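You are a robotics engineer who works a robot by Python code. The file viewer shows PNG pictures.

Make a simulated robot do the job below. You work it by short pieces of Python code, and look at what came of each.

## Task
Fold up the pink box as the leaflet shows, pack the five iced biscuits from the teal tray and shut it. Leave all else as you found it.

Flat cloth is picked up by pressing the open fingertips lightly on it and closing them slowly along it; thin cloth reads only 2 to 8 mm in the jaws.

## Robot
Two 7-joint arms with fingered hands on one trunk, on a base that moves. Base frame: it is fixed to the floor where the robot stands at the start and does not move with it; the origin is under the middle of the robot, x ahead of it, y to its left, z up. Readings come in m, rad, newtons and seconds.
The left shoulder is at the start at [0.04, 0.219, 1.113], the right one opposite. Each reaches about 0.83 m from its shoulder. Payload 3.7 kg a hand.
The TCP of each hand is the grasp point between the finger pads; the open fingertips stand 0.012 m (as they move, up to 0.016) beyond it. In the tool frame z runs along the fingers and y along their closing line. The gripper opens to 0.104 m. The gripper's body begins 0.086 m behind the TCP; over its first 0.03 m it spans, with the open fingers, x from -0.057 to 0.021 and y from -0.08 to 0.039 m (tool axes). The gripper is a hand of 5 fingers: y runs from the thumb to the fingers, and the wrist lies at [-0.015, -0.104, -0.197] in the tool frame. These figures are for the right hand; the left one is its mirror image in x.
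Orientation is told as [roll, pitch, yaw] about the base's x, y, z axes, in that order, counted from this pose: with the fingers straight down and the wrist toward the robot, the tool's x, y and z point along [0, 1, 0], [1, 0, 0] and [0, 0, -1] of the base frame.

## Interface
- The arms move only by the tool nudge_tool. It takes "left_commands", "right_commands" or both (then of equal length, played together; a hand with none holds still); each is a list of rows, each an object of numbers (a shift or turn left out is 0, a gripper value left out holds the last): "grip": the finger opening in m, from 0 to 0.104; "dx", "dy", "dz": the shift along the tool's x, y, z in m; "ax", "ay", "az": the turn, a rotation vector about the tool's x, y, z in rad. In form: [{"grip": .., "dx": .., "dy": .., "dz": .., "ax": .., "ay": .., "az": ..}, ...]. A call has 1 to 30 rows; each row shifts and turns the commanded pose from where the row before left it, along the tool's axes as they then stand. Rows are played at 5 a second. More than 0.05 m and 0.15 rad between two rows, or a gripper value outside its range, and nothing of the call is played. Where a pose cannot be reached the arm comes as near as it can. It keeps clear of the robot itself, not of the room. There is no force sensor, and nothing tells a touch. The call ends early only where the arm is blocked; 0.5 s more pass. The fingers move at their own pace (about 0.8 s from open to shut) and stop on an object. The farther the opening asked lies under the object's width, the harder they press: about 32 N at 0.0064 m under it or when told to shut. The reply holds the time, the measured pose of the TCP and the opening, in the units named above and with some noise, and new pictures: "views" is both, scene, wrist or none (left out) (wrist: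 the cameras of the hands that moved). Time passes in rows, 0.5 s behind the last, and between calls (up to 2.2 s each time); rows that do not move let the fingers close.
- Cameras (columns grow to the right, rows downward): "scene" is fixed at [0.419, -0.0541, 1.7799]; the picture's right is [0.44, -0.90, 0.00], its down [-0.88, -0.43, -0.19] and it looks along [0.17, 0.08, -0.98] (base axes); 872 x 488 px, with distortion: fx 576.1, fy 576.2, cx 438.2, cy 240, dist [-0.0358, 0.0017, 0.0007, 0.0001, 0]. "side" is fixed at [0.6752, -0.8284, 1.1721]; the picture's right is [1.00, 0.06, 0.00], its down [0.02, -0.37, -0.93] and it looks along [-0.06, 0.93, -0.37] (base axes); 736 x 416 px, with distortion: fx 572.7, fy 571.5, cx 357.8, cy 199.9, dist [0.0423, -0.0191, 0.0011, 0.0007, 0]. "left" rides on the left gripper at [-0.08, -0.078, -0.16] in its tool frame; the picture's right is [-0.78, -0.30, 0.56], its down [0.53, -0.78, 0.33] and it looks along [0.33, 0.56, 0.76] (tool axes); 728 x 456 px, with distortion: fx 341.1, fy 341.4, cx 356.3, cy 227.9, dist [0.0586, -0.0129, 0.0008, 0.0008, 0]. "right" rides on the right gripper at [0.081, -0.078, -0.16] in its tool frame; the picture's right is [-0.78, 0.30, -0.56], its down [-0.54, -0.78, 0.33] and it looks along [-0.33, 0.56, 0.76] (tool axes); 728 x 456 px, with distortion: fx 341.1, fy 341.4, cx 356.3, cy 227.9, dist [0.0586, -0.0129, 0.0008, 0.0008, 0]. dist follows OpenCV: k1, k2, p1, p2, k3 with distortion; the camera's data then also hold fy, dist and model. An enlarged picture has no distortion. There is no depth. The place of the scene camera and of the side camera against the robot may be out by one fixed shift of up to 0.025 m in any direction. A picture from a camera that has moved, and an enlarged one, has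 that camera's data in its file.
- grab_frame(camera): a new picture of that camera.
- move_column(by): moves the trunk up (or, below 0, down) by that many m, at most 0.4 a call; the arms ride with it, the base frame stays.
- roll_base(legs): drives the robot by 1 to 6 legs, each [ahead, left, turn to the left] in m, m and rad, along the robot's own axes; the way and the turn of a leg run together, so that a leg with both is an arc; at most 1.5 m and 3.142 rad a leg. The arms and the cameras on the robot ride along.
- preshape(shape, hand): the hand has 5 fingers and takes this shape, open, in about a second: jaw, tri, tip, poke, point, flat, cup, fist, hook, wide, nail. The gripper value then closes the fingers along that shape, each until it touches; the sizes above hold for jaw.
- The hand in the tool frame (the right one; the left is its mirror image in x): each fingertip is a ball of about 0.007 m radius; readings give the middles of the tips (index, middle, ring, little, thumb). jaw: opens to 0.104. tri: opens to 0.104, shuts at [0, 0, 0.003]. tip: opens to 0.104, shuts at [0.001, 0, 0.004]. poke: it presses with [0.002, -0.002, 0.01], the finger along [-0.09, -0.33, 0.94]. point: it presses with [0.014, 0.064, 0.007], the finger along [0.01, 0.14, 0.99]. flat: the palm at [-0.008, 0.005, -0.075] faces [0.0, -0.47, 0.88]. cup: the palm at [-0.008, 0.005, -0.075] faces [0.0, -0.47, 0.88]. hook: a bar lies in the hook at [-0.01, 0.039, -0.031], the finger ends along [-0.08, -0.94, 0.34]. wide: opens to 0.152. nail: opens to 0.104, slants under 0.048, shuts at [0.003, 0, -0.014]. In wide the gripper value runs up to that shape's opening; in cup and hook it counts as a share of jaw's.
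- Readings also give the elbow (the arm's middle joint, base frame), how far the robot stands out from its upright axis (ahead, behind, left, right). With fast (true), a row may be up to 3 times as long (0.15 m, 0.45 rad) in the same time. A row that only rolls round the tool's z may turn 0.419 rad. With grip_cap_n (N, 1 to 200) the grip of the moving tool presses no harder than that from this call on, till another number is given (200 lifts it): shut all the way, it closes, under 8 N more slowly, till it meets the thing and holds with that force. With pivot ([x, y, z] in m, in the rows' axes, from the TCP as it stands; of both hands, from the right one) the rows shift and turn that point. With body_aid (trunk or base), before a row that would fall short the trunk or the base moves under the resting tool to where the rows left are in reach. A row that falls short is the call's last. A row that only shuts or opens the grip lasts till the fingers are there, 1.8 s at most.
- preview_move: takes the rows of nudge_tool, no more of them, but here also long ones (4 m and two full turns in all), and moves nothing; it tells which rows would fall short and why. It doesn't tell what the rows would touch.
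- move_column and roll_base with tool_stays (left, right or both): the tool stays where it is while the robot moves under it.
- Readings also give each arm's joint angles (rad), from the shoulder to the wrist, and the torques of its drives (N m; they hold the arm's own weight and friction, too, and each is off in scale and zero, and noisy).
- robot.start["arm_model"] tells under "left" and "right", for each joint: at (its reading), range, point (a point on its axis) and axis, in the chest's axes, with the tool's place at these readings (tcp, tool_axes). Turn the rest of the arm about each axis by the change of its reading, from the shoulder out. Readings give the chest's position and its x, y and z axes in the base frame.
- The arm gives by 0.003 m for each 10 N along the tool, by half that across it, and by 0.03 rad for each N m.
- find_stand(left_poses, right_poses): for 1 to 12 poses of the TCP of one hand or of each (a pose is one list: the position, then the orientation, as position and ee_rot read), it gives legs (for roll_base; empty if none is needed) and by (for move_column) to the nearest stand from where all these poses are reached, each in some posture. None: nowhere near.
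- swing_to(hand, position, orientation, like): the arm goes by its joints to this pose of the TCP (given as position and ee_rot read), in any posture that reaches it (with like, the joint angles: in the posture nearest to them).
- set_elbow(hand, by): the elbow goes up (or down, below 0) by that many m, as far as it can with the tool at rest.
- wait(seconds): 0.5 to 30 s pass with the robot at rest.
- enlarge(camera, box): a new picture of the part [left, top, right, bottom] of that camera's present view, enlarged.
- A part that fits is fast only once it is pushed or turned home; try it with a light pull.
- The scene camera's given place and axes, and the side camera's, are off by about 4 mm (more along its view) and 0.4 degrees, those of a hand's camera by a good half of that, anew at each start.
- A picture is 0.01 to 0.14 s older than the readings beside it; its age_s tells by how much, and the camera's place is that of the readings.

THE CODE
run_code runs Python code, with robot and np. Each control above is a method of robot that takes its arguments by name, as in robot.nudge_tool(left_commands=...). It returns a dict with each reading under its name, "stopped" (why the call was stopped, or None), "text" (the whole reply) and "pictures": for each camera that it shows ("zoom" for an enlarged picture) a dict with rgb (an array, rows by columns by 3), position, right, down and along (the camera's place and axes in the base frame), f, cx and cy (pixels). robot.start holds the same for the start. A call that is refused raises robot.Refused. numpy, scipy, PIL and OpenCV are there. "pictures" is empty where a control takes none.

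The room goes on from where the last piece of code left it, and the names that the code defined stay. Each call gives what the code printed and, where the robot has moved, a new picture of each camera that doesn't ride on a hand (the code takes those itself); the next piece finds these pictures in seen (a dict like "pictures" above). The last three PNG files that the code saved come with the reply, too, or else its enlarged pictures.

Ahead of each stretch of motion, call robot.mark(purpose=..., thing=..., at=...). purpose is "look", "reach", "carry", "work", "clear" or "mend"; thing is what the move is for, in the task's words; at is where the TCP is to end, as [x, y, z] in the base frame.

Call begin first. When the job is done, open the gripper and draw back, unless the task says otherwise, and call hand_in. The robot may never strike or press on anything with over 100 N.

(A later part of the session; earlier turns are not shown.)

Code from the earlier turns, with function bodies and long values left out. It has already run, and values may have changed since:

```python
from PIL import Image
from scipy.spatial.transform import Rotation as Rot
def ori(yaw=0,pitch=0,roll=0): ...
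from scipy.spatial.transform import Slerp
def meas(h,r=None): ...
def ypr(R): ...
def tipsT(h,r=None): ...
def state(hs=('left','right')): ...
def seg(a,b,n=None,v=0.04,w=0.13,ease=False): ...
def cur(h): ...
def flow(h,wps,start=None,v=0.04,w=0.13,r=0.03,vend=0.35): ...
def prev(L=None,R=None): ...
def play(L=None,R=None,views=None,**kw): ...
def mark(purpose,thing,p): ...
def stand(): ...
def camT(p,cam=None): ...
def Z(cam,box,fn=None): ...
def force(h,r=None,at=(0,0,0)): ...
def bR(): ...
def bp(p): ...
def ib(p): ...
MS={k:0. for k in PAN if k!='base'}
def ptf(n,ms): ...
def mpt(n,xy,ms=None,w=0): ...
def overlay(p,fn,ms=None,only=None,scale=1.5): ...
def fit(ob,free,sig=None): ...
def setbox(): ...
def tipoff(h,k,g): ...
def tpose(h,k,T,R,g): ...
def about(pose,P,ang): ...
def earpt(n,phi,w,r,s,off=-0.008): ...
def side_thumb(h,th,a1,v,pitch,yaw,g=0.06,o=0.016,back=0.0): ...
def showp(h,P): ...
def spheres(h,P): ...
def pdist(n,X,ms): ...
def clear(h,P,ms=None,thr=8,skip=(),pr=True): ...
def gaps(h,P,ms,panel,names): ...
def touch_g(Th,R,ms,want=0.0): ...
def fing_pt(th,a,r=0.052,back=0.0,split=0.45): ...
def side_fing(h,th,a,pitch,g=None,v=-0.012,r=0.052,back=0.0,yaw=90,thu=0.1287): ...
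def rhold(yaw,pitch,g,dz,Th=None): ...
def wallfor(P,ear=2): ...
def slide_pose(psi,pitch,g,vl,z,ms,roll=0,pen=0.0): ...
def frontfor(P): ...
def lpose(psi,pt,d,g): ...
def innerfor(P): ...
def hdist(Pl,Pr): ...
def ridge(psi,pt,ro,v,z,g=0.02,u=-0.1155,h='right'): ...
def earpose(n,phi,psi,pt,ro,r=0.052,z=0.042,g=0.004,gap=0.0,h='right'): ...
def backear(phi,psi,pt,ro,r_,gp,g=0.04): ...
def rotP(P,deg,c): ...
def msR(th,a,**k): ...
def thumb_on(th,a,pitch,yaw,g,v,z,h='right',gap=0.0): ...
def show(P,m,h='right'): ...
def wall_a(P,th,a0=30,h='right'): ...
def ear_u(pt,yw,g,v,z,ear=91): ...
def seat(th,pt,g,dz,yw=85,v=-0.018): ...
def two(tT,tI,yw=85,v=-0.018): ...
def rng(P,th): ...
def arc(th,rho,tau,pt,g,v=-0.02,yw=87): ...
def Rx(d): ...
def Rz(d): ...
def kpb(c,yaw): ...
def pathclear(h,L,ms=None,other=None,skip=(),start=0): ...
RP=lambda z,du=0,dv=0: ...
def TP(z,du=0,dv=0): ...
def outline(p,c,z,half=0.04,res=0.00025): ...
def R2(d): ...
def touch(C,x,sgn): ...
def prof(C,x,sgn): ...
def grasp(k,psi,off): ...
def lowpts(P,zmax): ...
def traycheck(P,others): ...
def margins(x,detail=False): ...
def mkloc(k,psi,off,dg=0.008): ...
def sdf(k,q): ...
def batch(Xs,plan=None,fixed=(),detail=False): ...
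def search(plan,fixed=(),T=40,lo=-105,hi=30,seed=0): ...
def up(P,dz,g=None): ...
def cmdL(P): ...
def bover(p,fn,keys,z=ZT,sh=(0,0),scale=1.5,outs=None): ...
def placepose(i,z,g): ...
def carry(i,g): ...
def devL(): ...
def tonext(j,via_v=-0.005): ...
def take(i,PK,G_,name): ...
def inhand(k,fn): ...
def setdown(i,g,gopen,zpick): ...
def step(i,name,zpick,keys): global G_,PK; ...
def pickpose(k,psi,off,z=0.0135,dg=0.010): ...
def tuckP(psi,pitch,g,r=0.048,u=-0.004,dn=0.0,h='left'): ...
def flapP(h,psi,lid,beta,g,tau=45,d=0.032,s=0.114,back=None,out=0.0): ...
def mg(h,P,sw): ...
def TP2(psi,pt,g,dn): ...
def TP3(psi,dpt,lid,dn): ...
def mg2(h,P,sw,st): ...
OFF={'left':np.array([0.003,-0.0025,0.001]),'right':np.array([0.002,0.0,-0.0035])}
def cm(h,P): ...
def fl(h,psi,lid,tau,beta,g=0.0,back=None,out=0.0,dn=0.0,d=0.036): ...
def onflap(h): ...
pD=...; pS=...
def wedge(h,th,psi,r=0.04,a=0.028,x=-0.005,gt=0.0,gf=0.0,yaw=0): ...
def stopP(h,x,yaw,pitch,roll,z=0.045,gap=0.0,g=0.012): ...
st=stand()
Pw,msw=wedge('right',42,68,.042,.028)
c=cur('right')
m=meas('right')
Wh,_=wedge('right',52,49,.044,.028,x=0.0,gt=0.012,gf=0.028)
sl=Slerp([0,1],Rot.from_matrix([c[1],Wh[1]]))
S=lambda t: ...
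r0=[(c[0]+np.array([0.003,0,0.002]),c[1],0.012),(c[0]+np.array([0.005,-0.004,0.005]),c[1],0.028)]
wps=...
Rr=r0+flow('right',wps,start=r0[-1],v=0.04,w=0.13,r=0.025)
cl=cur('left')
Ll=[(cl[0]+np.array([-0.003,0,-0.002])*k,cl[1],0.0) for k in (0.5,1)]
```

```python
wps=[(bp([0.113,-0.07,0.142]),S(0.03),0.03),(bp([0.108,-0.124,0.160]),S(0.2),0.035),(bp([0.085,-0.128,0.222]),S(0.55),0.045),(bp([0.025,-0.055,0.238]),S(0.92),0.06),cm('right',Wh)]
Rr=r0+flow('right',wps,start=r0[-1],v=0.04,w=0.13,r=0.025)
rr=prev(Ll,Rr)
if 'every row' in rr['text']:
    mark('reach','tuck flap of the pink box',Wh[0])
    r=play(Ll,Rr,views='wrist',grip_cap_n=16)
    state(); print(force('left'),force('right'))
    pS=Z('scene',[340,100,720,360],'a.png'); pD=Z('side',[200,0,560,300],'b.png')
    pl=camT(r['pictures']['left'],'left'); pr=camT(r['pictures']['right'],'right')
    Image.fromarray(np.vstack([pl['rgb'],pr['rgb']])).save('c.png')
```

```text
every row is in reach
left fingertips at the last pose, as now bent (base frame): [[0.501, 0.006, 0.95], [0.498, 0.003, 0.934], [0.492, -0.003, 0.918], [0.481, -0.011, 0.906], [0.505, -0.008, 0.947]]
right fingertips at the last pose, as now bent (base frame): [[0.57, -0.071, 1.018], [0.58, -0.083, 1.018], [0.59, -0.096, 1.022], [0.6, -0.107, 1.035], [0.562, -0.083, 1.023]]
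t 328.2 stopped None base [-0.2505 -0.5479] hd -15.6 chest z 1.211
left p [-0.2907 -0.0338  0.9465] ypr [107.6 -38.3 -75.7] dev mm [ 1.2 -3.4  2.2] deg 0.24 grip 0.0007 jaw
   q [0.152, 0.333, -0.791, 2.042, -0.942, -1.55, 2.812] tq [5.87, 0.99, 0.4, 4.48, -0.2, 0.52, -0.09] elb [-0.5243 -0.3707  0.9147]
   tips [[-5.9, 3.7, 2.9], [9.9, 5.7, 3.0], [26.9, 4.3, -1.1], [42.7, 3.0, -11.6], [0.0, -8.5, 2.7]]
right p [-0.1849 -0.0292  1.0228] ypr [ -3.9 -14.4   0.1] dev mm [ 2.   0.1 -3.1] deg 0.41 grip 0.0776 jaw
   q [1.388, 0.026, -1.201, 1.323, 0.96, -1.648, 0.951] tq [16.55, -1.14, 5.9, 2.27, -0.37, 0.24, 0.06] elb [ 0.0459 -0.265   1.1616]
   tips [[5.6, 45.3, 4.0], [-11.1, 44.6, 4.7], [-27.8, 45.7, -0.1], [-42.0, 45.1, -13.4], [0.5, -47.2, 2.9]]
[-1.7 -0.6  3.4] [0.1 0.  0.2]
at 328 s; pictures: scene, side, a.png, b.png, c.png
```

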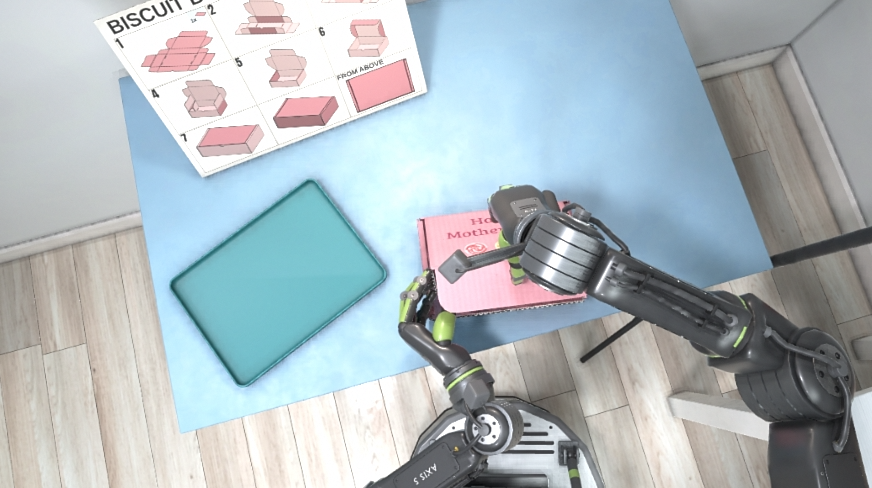

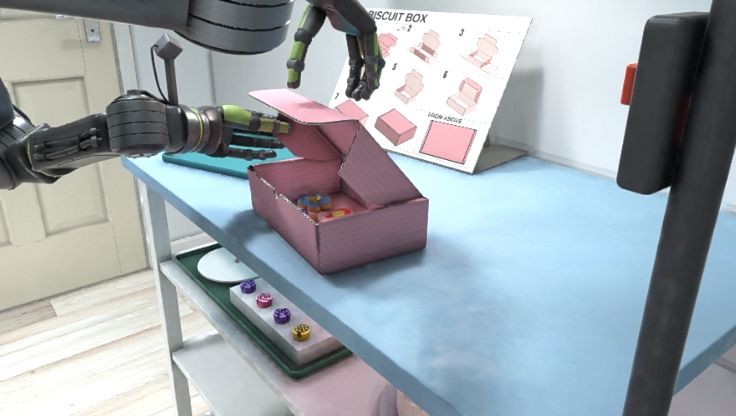

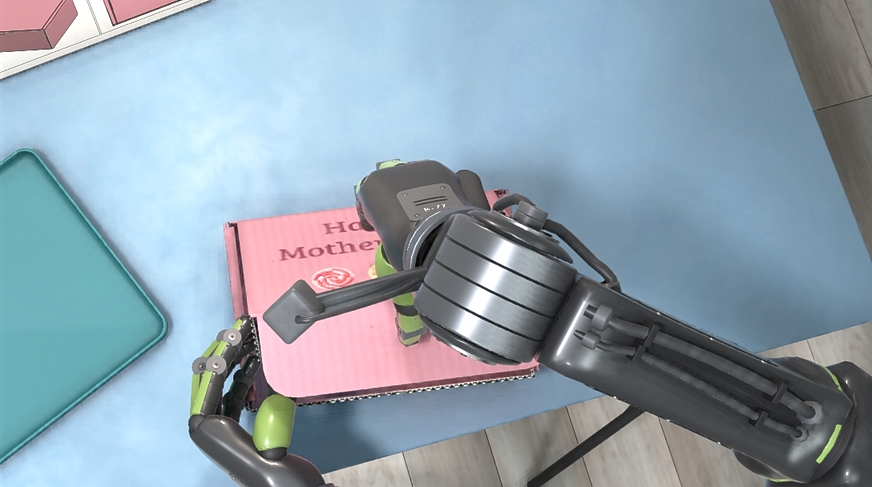

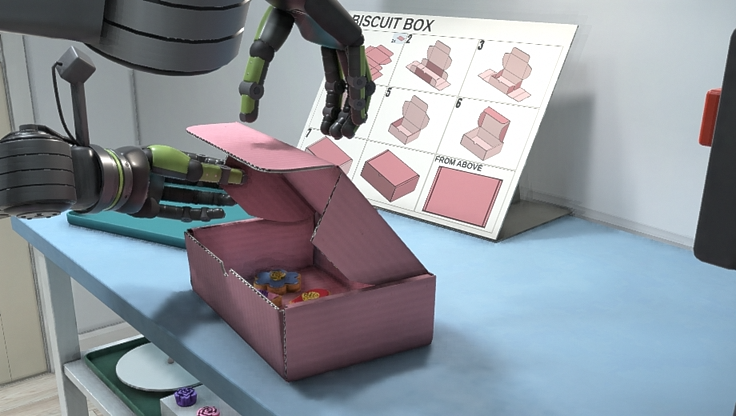

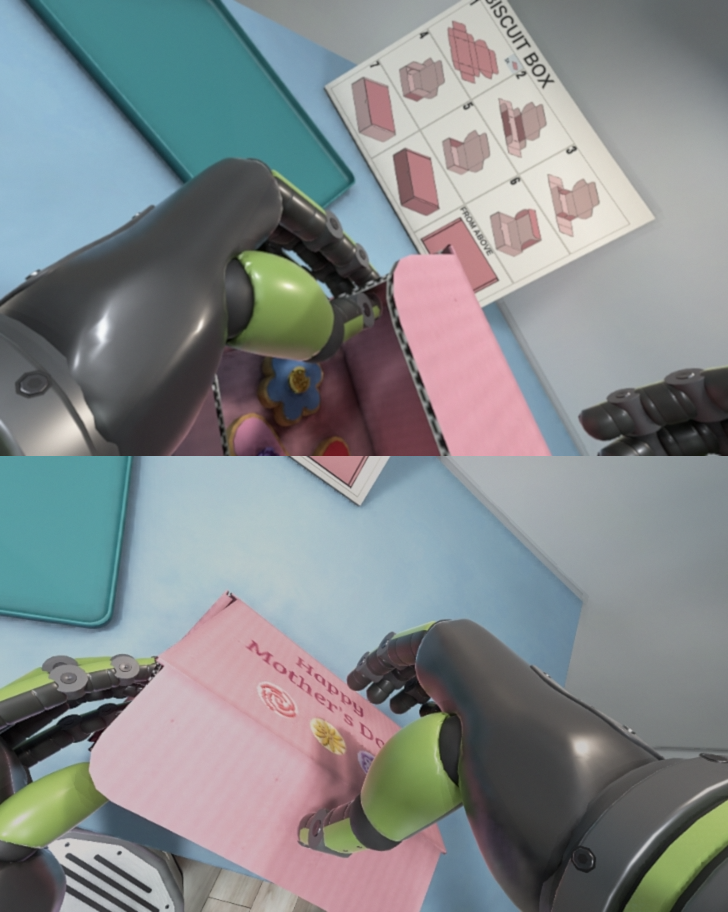

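```python
MS.update(flapR=86,flapL=90)
fit([(pS,(249,314),'lid',(-109,294)),(pS,(225,223),'sideL',(-189,78)),(pS,(237,222),'lid',(-109,145)),(pS,(506,189),'sideR',(189,78)),(pS,(537,370),'front',(117,-145)),
 (pD,(290,381),'sideR',(120,-78)),(pD,(432,343),'sideR',(120,78)),(pD,(435,275),'sideR',(189,78)),(pD,(339,167),'lid',(109,294)),(pD,(187,129),'tuck',(-85,357)),(pD,(313,239),'flapR',(169,267)),(pD,(186,231),'sideL',(-189,-78)),
 (pr,(160,203),'lid',(-109,294)),(pr,(445,396),'lid',(109,294))],['u','v','yaw','lid','tuck','flapR'])
setbox(); print(onflap('left'), 'theta',180-MS['back']-MS['lid'])
overlay(pD,'a.png',scale=1.3); overlay(pr,'b.png',scale=1.2); pC=Z('side',[340,140,450,230],'c.png')
```

```text
{'u': -180.7, 'v': -24.6, 'yaw': -7.7, 'lid': 41.4, 'tuck': 46.7, 'flapR': 87.3} res mm [2.  0.3 0.9 1.7 3.1 2.2 1.4 1.7 1.6 0.7 0.6 2.1 2.3 1.8]
[ 39.6 104.4   2.1] theta 49.61067678989229
at 328 s; pictures: a.png, b.png, c.png
```

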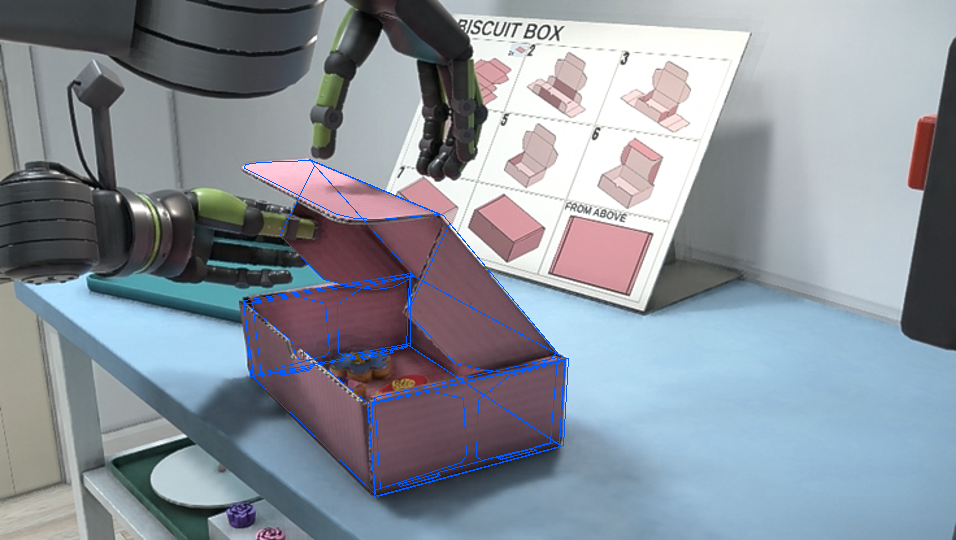

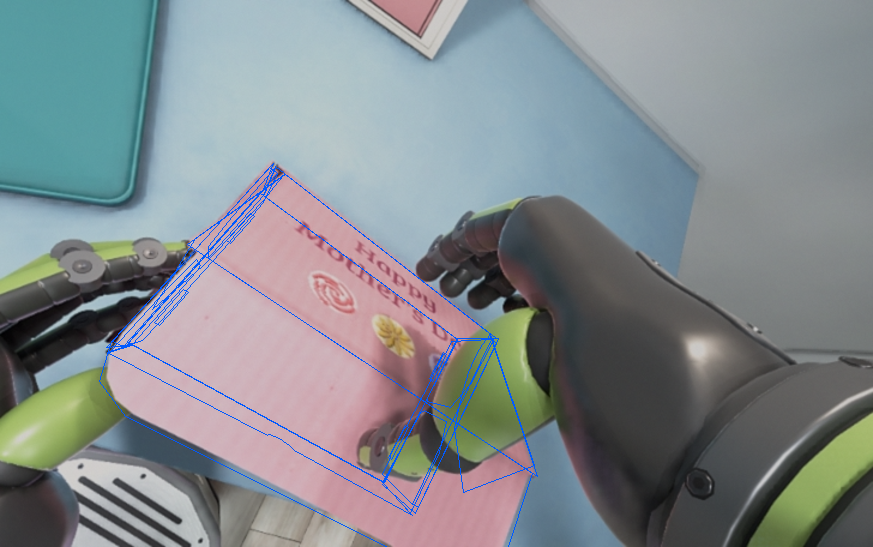

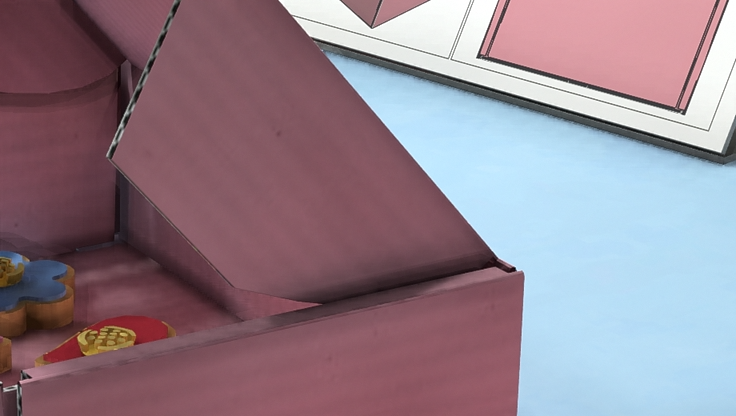

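```python
W1,ms1=wedge('right',49,48,.044,.028,x=0.0,gt=0.001,gf=0.010)
W2,ms2=wedge('right',48.5,62,.043,.028,x=0.0)
W3,ms3=wedge('right',42,66,.042,.028,x=0.0)
RA=flow('right',[cm('right',W1),cm('right',W2)],v=0.009,w=0.04,r=0.006)
print(len(RA)); clear('left',meas('left')+(0.0,),ms2,thr=25)
c=cur('left'); print(np.round(ib(meas('left')[0]),3))
SPh,who,X=stopP('left',0.0,-20,-10,-50,z=0.05,gap=0.012); SP,who,X=stopP('left',0.0,-20,-10,-50,z=0.05,gap=0.0); print(np.round(ib(SP[0]),3),who,np.round(X,3))
sl=Slerp([0,1],Rot.from_matrix([c[1],SP[1]])); S=lambda t: sl(t).as_matrix()
l0=[(c[0]+np.array([-0.001,0,0.003]),c[1],0.012),(c[0]+np.array([-0.003,-0.004,0.005]),c[1],0.026)]
wps=[(bp([-0.118,-0.078,0.128]),S(0.0),0.026),(bp([-0.175,-0.075,0.128]),S(0.15),0.02),(bp([-0.19,0.03,0.13]),S(0.5),0.012),(bp([-0.14,0.135,0.11]),S(0.85),0.012),(bp([-0.035,0.135,0.075]),S(1),0.012),cm('left',SPh)]
Ll=l0+flow('left',wps,start=l0[-1],v=0.04,w=0.13,r=0.02)
RB=[cm('right',W2)]*6+seg(cm('right',W2),cm('right',W3),n=6,ease=True)
print(len(Ll)); pathclear('left',Ll,ms2,other=RB); pathclear('left',Ll,ms3,start=7)
rr=prev([cur('left')]*len(RA)+Ll,RA+RB)
```

```text
6
    front:little2 21, lid:indexTip 24, tuck:thumb3 9, earFL:littleTip 10, flapL:middleTip -5, sideL:little1 7, spineL:little1 6, innerL:littleTip 7
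[-0.108 -0.024  0.125]
[0.   0.1  0.05] thumb1 [-0.019  0.087  0.061]
21
0:flapL/thumb1 3 hands 80 | 1:tuck/thumb3 7 hands 79 | 2:flapL/thumb1 7 hands 86 | 3:flapL/thumb1 25 hands 107 | 4:flapL/thumb1 36 hands 133 | 5:flapL/thumb1 48 hands 151 | 6:flapL/thumb1 47 hands 140 | 7:flapL/thumb1 50 hands 128 | 8:flapL/thumb1 55 hands 121 | 9:flapL/thumb1 59 hands 122 | 10:flapL/thumb1 62 hands 130 | 11:flapL/thumb1 56 hands 137 | 12:flapL/thumb1 51 hands 147 | 13:flapL/thumb1 49 hands 161 | 14:sideL/thumb1 48 hands 165 | 15:sideL/thumb1 50 hands 171 | 16:back/thumb1 44 hands 160 | 17:lid/thumb1 39 hands 146 | 18:lid/thumb1 34 hands 136 | 19:back/thumb1 22 hands 114 | 20:back/thumb1 14 hands 98
7:flapL/thumb1 50 | 8:flapL/thumb1 55 | 9:flapL/thumb1 59 | 10:flapL/thumb1 62 | 11:flapL/thumb1 58 | 12:flapL/thumb1 53 | 13:flapL/thumb1 51 | 14:sideL/thumb1 48 | 15:sideL/thumb1 50 | 16:back/thumb1 44 | 17:lid/thumb1 39 | 18:back/thumb1 34 | 19:back/thumb1 22 | 20:back/thumb1 14
every row is in reach
left fingertips at the last pose, as now bent (base frame): [[0.674, -0.021, 0.873], [0.673, -0.011, 0.861], [0.67, 0.002, 0.851], [0.666, 0.02, 0.846], [0.66, -0.019, 0.87]]
right fingertips at the last pose, as now bent (base frame): [[0.577, -0.07, 0.977], [0.587, -0.084, 0.977], [0.597, -0.097, 0.981], [0.604, -0.109, 0.994], [0.504, -0.125, 0.982]]
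at 328 s; pictures: scene, side
```

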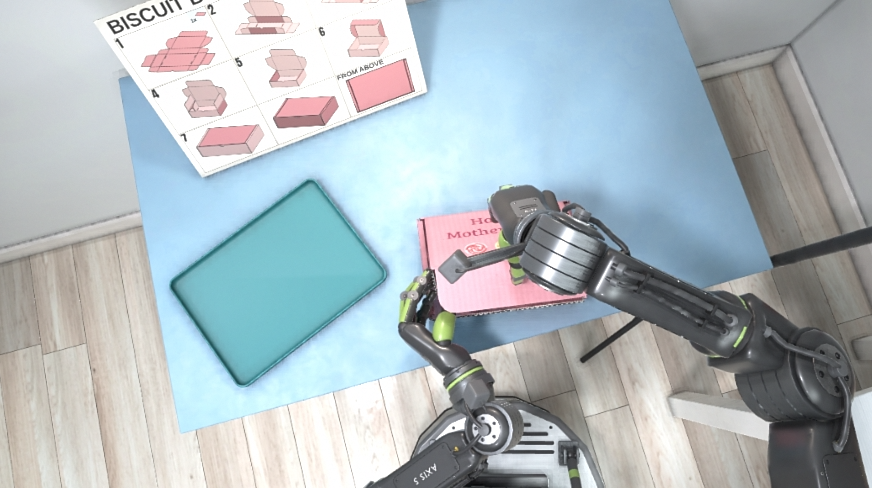

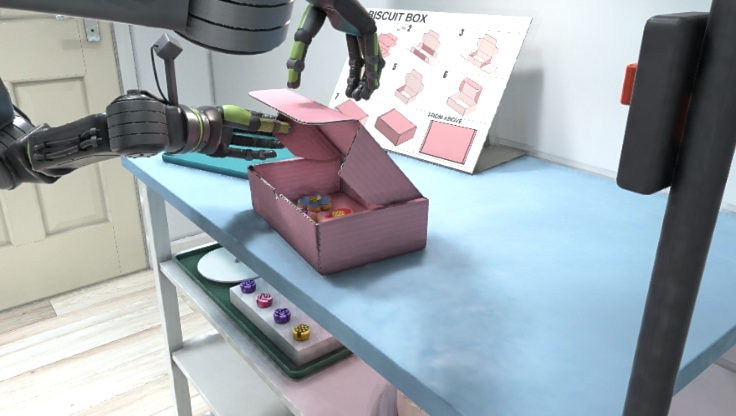

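```python
mark('reach','tuck flap of the pink box',W2[0])
r=play(None,RA,views='wrist',grip_cap_n=20)
state(); print(force('left'),force('right'))
pD=Z('side',[220,20,480,240],'b.png'); pr=camT(r['pictures']['right'],'right'); overlay(pr,'c.png',ms=ms2,only=['lid','tuck'],scale=1.1); overlay(pD,'a.png',ms=ms2,only=['lid','tuck','sideR','flapR'],scale=1.2)
```

```text
t 329.8 stopped None base [-0.2505 -0.5479] hd -15.6 chest z 1.2131
left p [-0.2908 -0.034   0.9444] ypr [106.8 -37.7 -75.7] dev mm [ 1.2 -3.7  0.1] deg 0.23 grip 0.0001 jaw
   q [0.15, 0.333, -0.794, 2.032, -0.942, -1.543, 2.819] tq [7.21, -0.08, 0.53, 5.73, -0.61, 0.66, -0.13] elb [-0.524  -0.371   0.9148]
   tips [[-5.9, 3.8, 4.3], [9.9, 5.7, 3.0], [26.9, 4.3, -1.1], [42.7, 3.0, -11.6], [0.0, -8.5, 2.7]]
right p [-0.1845 -0.0541  0.9972] ypr [ -7.8 -11.4  -0.1] dev mm [ 2.3 -0.9 -2.8] deg 0.25 grip 0.0522 jaw
   q [1.321, 0.086, -1.255, 1.504, 0.874, -1.66, 1.129] tq [15.35, -1.12, 5.39, 1.62, -0.39, 0.24, 0.0] elb [ 0.0598 -0.274   1.1408]
   tips [[5.4, 34.2, 3.8], [-11.0, 34.0, 3.9], [-28.0, 35.1, 1.1], [-41.9, 36.7, -12.5], [-0.9, -33.4, 2.9]]
[-2.1  0.8  1.3] [ 0.2 -0.5  2.6]
at 330 s; pictures: scene, side, b.png, c.png, a.png
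```

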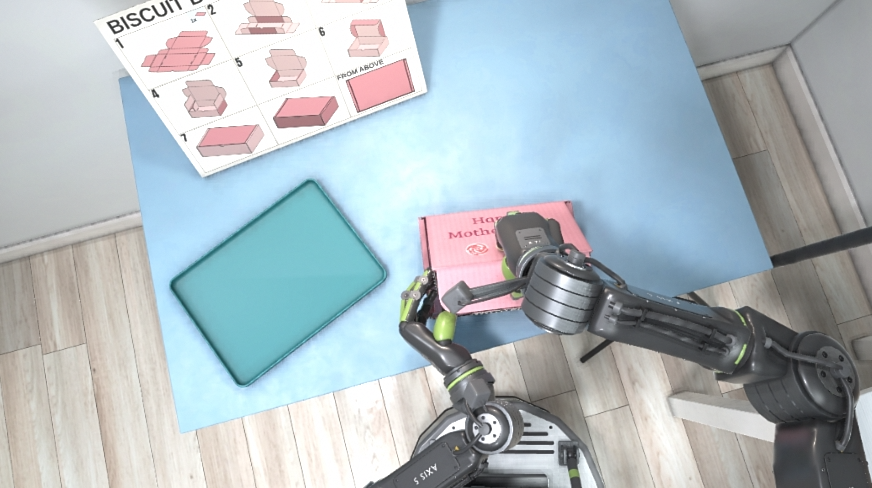

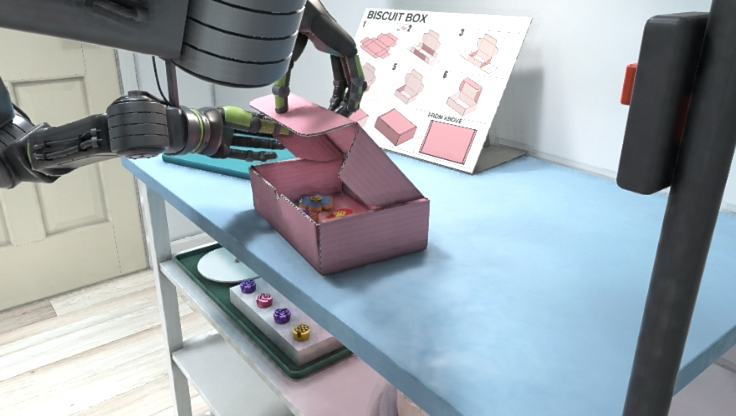

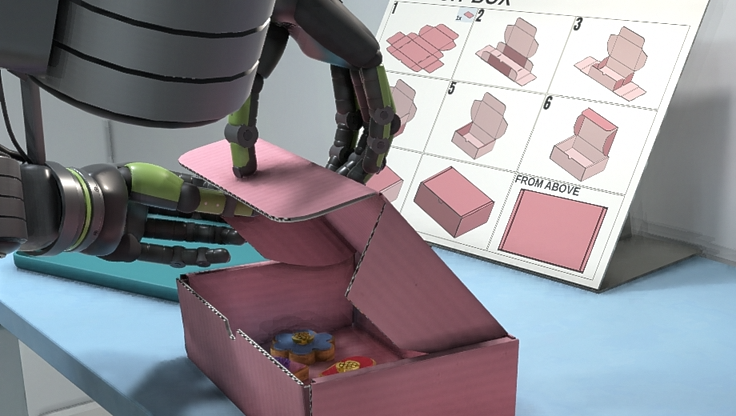

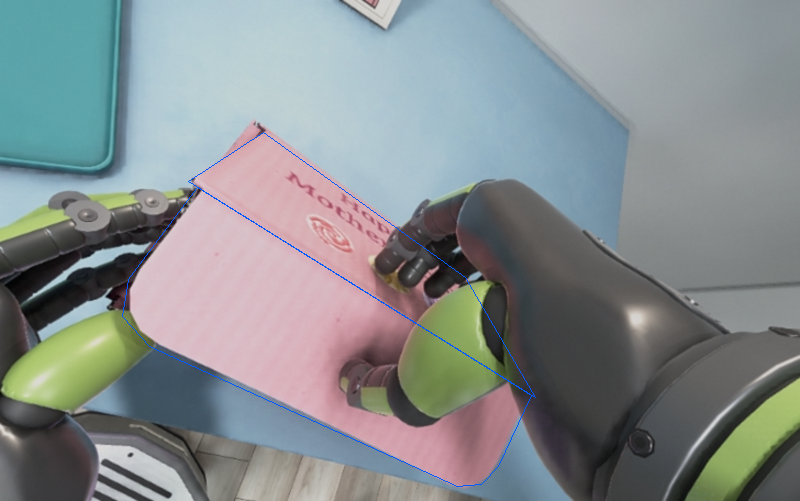

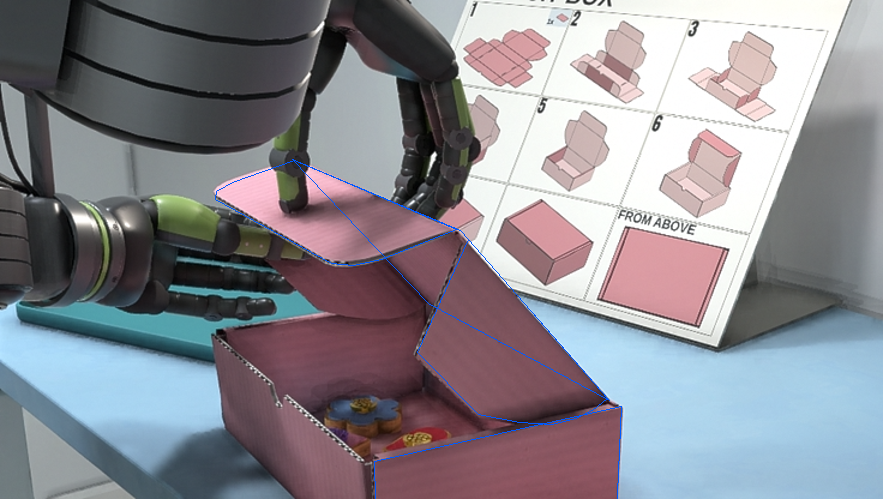

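```python
mark('reach','back wall of the pink box',SPh[0])
r=play(Ll,RB,views='wrist',grip_cap_n=20)
state(); print(force('left'),force('right'))
pS=Z('scene',[340,100,720,360],'a.png'); pD=Z('side',[220,60,480,290],'b.png')
pl=camT(r['pictures']['left'],'left'); pr=camT(r['pictures']['right'],'right')
Image.fromarray(np.vstack([pl['rgb'],pr['rgb']])).save('c.png')
```

```text
t 336.2 stopped None base [-0.2505 -0.5479] hd -15.6 chest z 1.2118
left p [-0.1698  0.0881  0.8712] ypr [-27.3 -10.  -49.9] dev mm [-1.  -0.4  0.7] deg 0.41 grip 0.0114 jaw
   q [1.344, 0.284, -2.185, 0.489, 0.115, 0.883, 2.592] tq [18.95, 0.71, 1.76, -1.75, 0.66, 0.21, -0.05] elb [-0.4409 -0.1417  1.1329]
   tips [[-6.2, 13.0, 4.2], [11.7, 12.9, 4.1], [27.1, 13.3, -0.3], [42.8, 16.2, -11.7], [0.1, -13.7, 3.0]]
right p [-0.1867 -0.0651  0.984 ] ypr [-7.8 -2.9 -0.1] dev mm [ 1.5 -1.3 -1.8] deg 0.35 grip 0.0538 jaw
   q [1.278, 0.14, -1.319, 1.689, 0.717, -1.641, 1.251] tq [15.08, -1.3, 5.5, 1.59, -0.66, 0.16, 0.02] elb [ 0.0753 -0.2841  1.1281]
   tips [[5.4, 34.2, 3.8], [-11.0, 34.0, 3.9], [-27.6, 34.5, -0.4], [-43.4, 36.8, -12.0], [-0.6, -34.9, 2.9]]
[0.  0.2 0.6] [-0.1 -1.   2.2]
at 336 s; pictures: scene, side, a.png, b.png, c.png
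```

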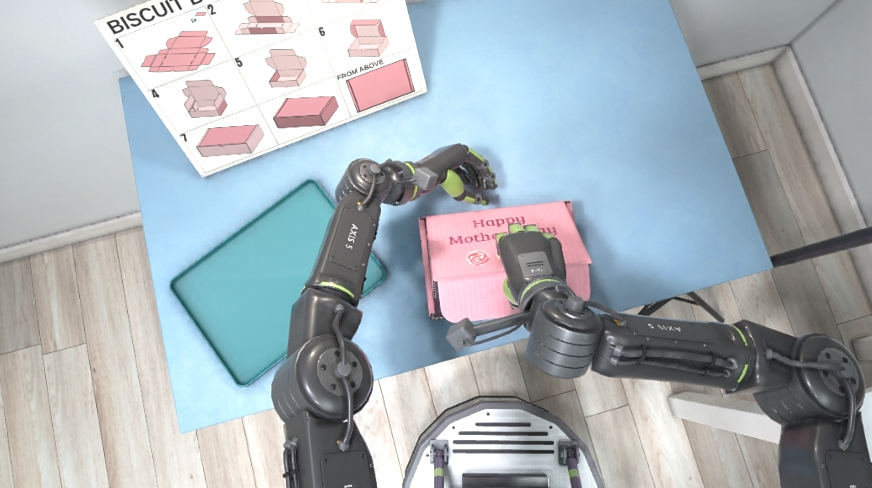

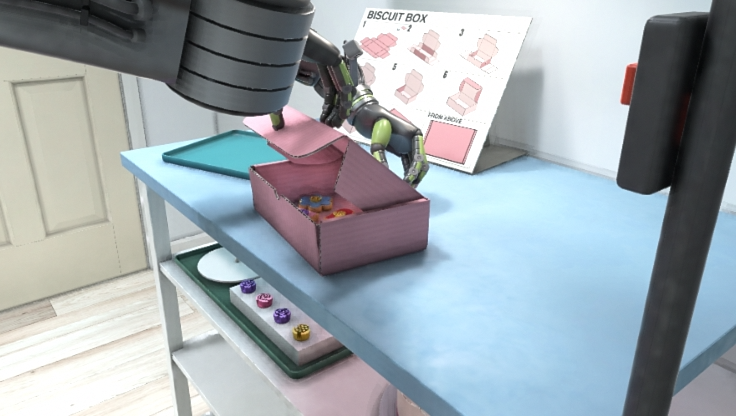

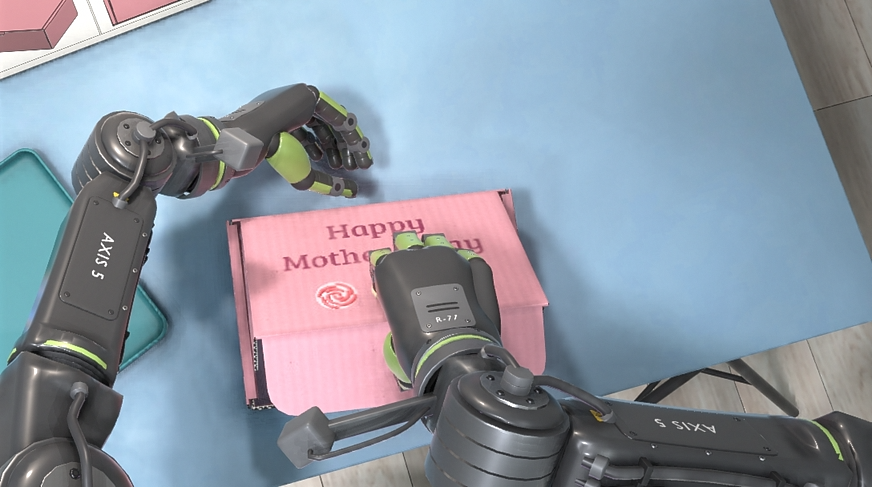

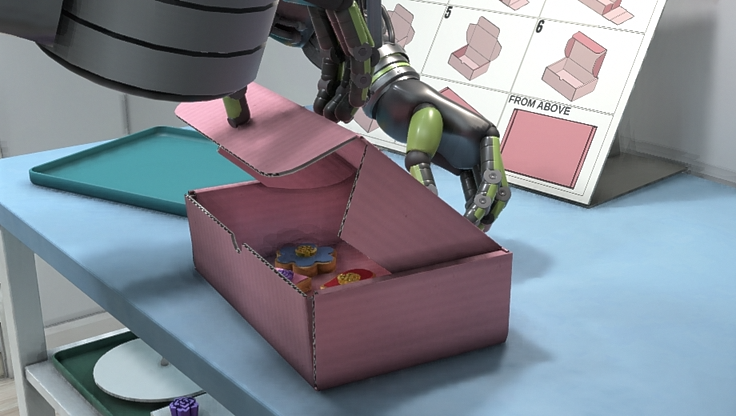

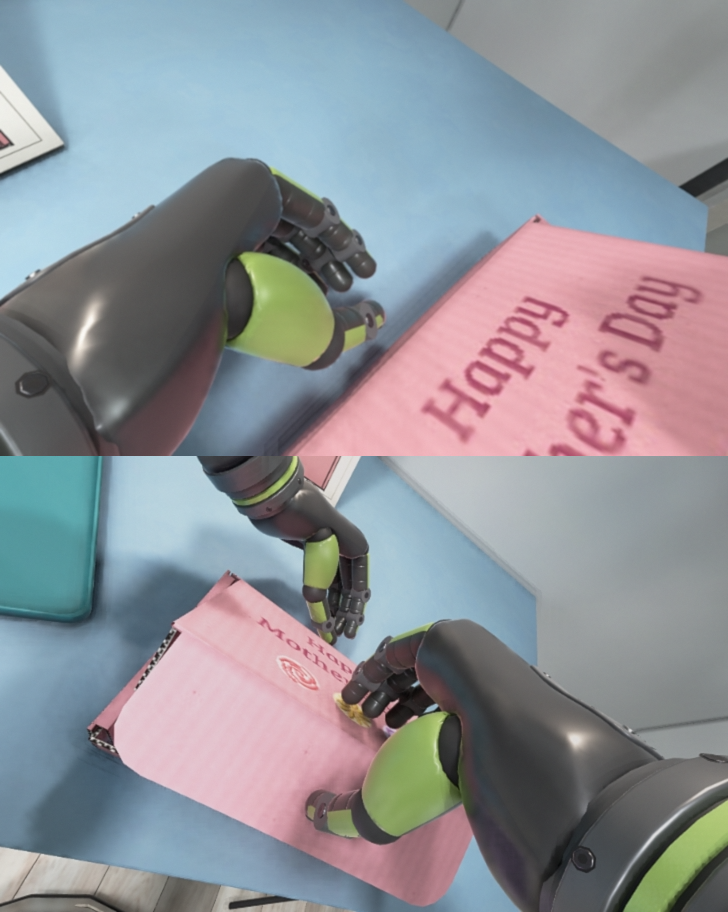

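```python
MS.update(flapL=87,flapR=87,tuck=66,lid=49)
fit([(pS,(253,337),'lid',(-109,294)),(pS,(548,305),'lid',(109,294)),(pS,(228,221),'sideL',(-189,78)),(pS,(240,219),'lid',(-109,145)),(pS,(511,189),'sideR',(189,78)),(pS,(248,407),'sideL',(-189,-78)),
 (pD,(317,390),'sideR',(120,-78)),(pD,(507,341),'sideR',(120,78)),(pD,(512,252),'sideR',(189,78)),(pD,(365,141),'lid',(109,294)),(pD,(176,113),'tuck',(-85,357)),(pD,(264,175),'tuck',(85,357)),(pD,(340,236),'flapR',(169,267)),(pD,(186,194),'sideL',(-189,-78)),
 (pr,(173,168),'lid',(-109,294))],['u','v','yaw','lid','tuck','flapR'])
setbox(); print('theta',180-MS['back']-MS['lid'])
def onpan(n,X):
    Rf,t=ptf(n,MS); return np.round((X-t)@Rf*1e3,1)
T=tipsT('right'); print('thumb on tuck',onpan('tuck',T[4])-[0,294,0],'index on lid',onpan('lid',T[0])-[0,294,0])
print(gaps('left',meas('left')+(0.012,),MS,'back',['thumb','index']))
overlay(pD,'a.png',scale=1.3,only=['lid','tuck','front','sideR'])
```

```text
{'u': -179.0, 'v': -24.7, 'yaw': -8.4, 'lid': 50.2, 'tuck': 60.8, 'flapR': 86.8} res mm [2.3 0.7 0.2 1.5 2.6 1.9 0.9 0.8 0.5 3.2 1.6 1.6 0.1 2.8 0.3]
theta 40.734586064401576
thumb on tuck [-0.7 40.1 -7.9] index on lid [ -7.5 -28.7 -10.5]
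{'thumb': np.float64(13.0), 'index': np.float64(36.5)}
at 336 s; pictures: a.png
```

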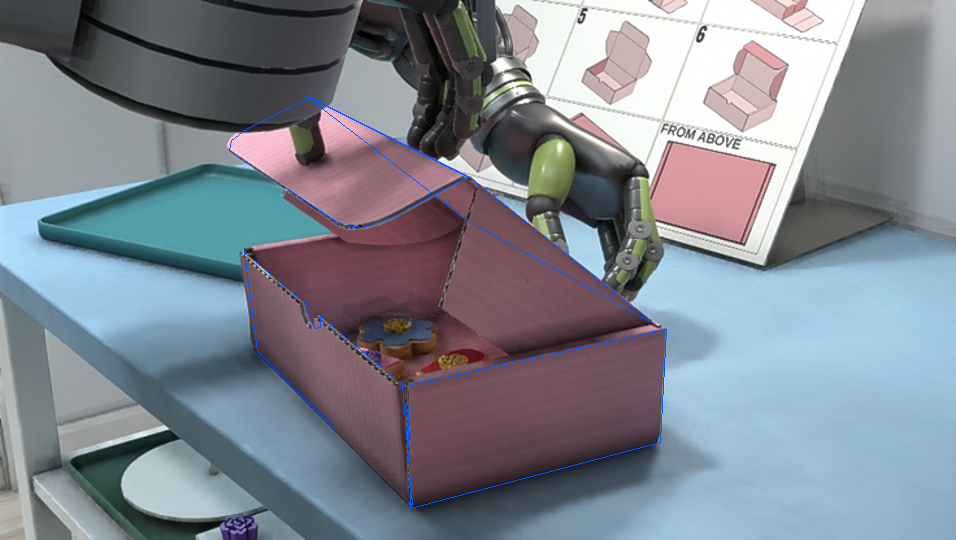

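```python
cl=cur('left'); Ll=seg(cl,(cl[0]+bR()@np.array([0,-0.013,0]),cl[1],cl[2]),n=3,ease=True)
OFF['right']=np.array([0.002,-0.001,-0.002])
def wcmd(th,psi,r,a=0.028,push=0.0,sq=0.0,dn=0.0):
    P,ms=wedge('right',th,psi,r,a,x=0.0); P=cm('right',P); return (P[0]+bR()@np.array([0,push,-dn]),P[1],P[2]-sq)
Rr=[cur('right')]*3
for t in np.linspace(0,1,11)[1:]:
    e=0.4*t+0.6*t*t*(3-2*t)
    Rr.append(wcmd(40.7-8.7*e**0.8,61+44*e,0.040-0.003*e,push=0.003*e,sq=0.002*e,dn=0.001))
rr=prev(Ll,Rr)
if 'every row' in rr['text']:
    mark('work','tuck flap of the pink box',Rr[-1][0])
    r=play(Ll,Rr,views='wrist',grip_cap_n=20)
    state(); print(force('left'),force('right'))
    pS=Z('scene',[340,100,720,360],'a.png'); pD=Z('side',[220,60,480,290],'b.png')
    pl=camT(r['pictures']['left'],'left'); pr=camT(r['pictures']['right'],'right')
    Image.fromarray(np.vstack([pl['rgb'],pr['rgb']])).save('c.png')
```

```text
every row is in reach
left fingertips at the last pose, as now bent (base frame): [[0.67, -0.027, 0.873], [0.668, -0.016, 0.86], [0.666, -0.003, 0.85], [0.666, 0.016, 0.845], [0.643, -0.025, 0.872]]
right fingertips at the last pose, as now bent (base frame): [[0.566, -0.079, 0.964], [0.575, -0.094, 0.964], [0.582, -0.109, 0.968], [0.588, -0.123, 0.98], [0.517, -0.117, 0.932]]
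t 339.3 stopped None base [-0.2505 -0.5479] hd -15.6 chest z 1.2118
left p [-0.1712  0.0742  0.8716] ypr [-27.3 -10.  -49.9] dev mm [-0.5 -1.4  1.1] deg 0.41 grip 0.0108 jaw
   q [1.384, 0.356, -2.185, 0.668, 0.11, 0.785, 2.576] tq [17.1, 0.4, 2.35, 0.02, 0.45, 0.97, -0.1] elb [-0.4636 -0.1416  1.1433]
   tips [[-6.2, 13.0, 4.2], [11.7, 12.9, 4.1], [27.1, 13.3, -0.3], [42.8, 16.2, -11.7], [0.0, -12.2, 3.4]]
right p [-0.1865 -0.0685  0.9533] ypr [-8.6 27.7  0.3] dev mm [ 0.7 -2.4 -1. ] deg 0.58 grip 0.0382 jaw
   q [1.166, 0.204, -1.637, 1.936, 0.017, -1.614, 1.59] tq [13.7, -0.27, 5.26, 0.98, -1.14, -0.03, 0.02] elb [ 0.0902 -0.3056  1.0893]
   tips [[6.0, 25.1, 4.2], [-11.5, 26.8, 2.5], [-27.4, 26.2, -0.8], [-42.7, 27.7, -12.1], [-0.9, -29.3, 2.9]]
[0.6 3.8 0.5] [-0.4 -4.9  3.3]
at 339 s; pictures: scene, side, a.png, b.png, c.png
```

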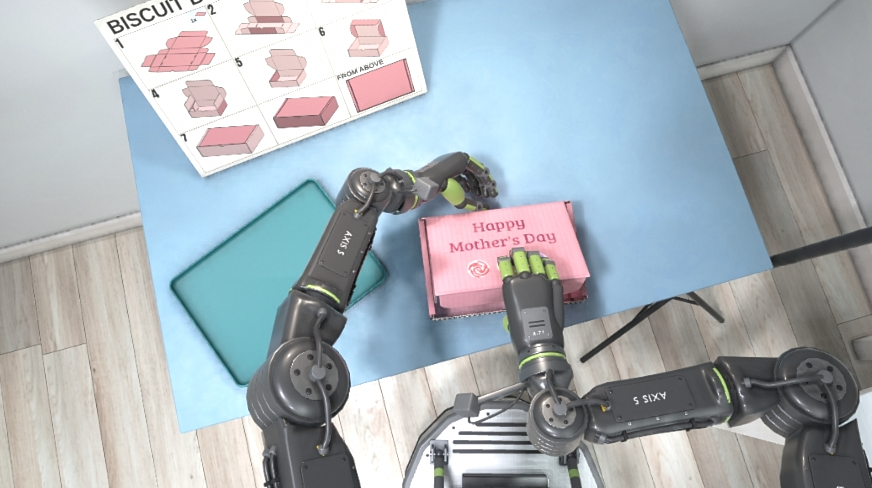

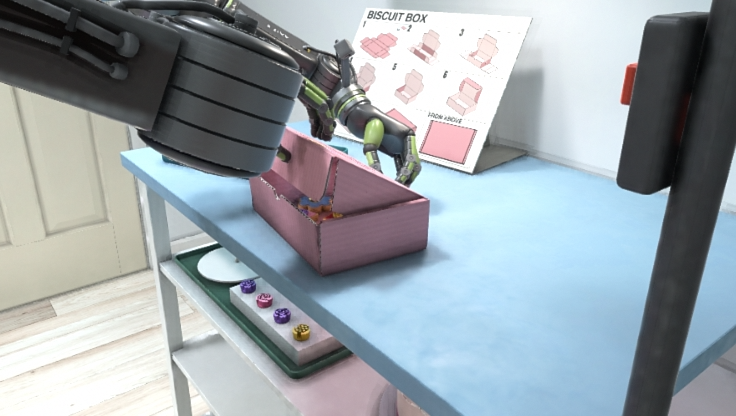

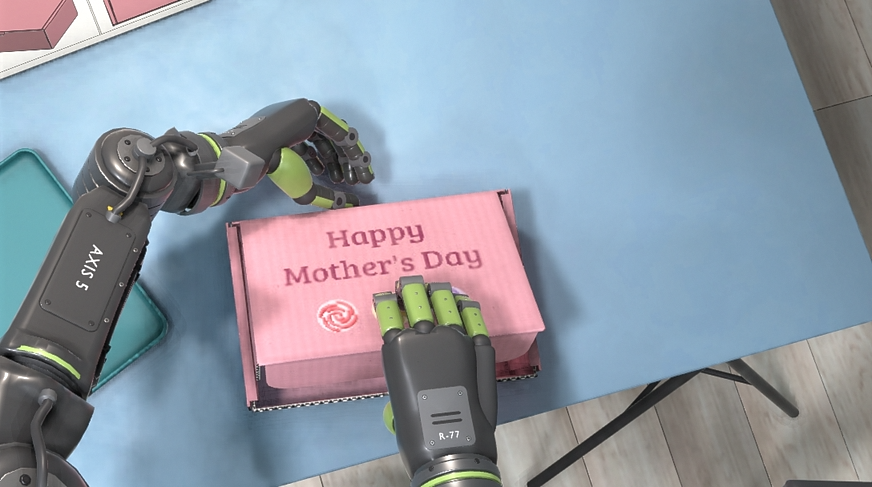

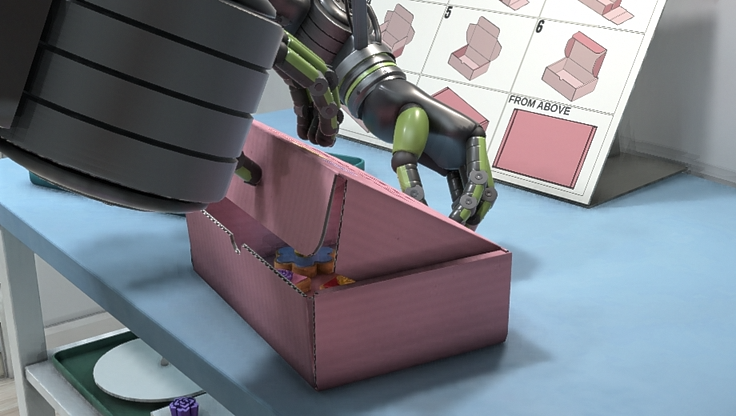

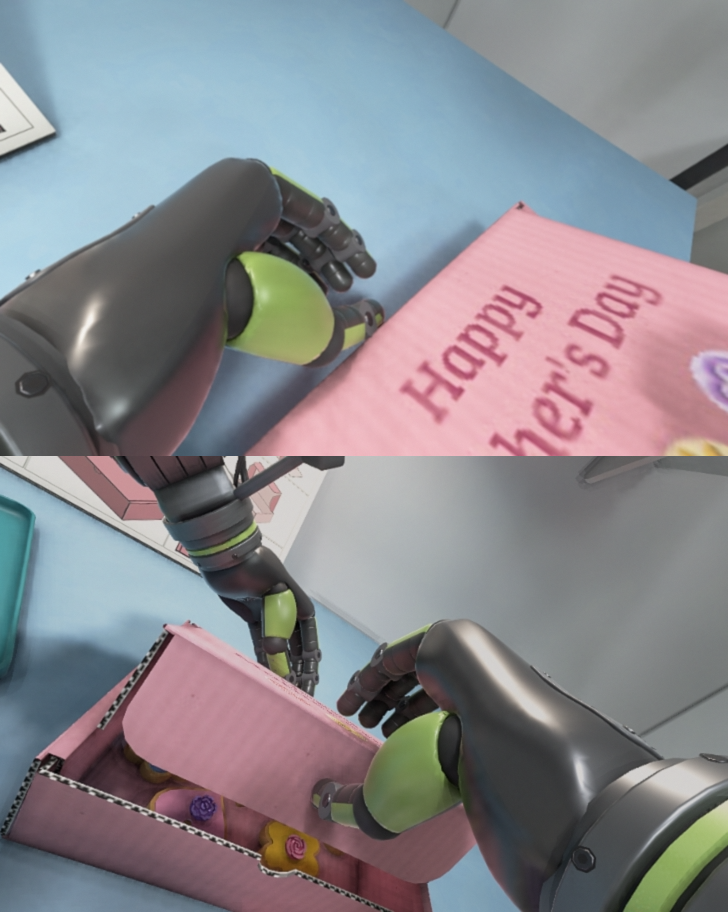

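```python
MS.update(tuck=100,lid=60)
fit([(pS,(257,365),'lid',(-109,294)),(pS,(544,329),'lid',(109,294)),(pS,(227,224),'sideL',(-189,78)),(pS,(239,222),'lid',(-109,145)),(pS,(511,190),'sideR',(189,78)),(pS,(250,408),'front',(-117,-145)),(pS,(539,373),'front',(117,-145)),
 (pD,(317,390),'sideR',(120,-78)),(pD,(507,341),'sideR',(120,78)),(pD,(512,252),'sideR',(189,78)),(pD,(342,174),'lid',(109,294)),(pD,(300,255),'tuck',(85,357)),(pD,(322,238),'tuck',(105,338)),(pD,(312,293),'front',(117,-145)),
 (pr,(168,169),'lid',(-109,294)),(pr,(143,303),'tuck',(-85,357)),(pr,(38,312),'front',(-117,-145))],['u','v','yaw','lid','tuck','front'])
setbox(); print('theta',180-MS['back']-MS['lid'])
T=tipsT('right'); print('thumb on tuck',onpan('tuck',T[4])-[0,294,0],'index on lid',onpan('lid',T[0])-[0,294,0])
print('tip',np.round(ib(mpt('tuck',(0,357)))*1e3,1),'wall top',np.round(ib(mpt('front',(0,-145)))*1e3,1))
overlay(pD,'a.png',scale=1.3,only=['lid','tuck','front','sideR']); overlay(pr,'b.png',scale=1.3,only=['lid','tuck','front']); overlay(pS,'c.png',scale=1.2,only=['lid','tuck','front'])
```

```text
{'u': -179.9, 'v': -25.2, 'yaw': -8.1, 'lid': 60.7, 'tuck': 103.6, 'front': 86.9} res mm [0.6 1.  1.1 0.4 4.  2.3 3.5 1.  1.4 0.9 1.2 0.8 0.9 2.5 0.4 3.2 3.6]
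theta 30.219872717218706
thumb on tuck [ 0.1 33.4 -7.6] index on lid [ -6.2 -30.5 -11.1]
tip [ -0.  -69.6  85.1] wall top [  0.  -79.8  70.4]
at 339 s; pictures: a.png, b.png, c.png
```

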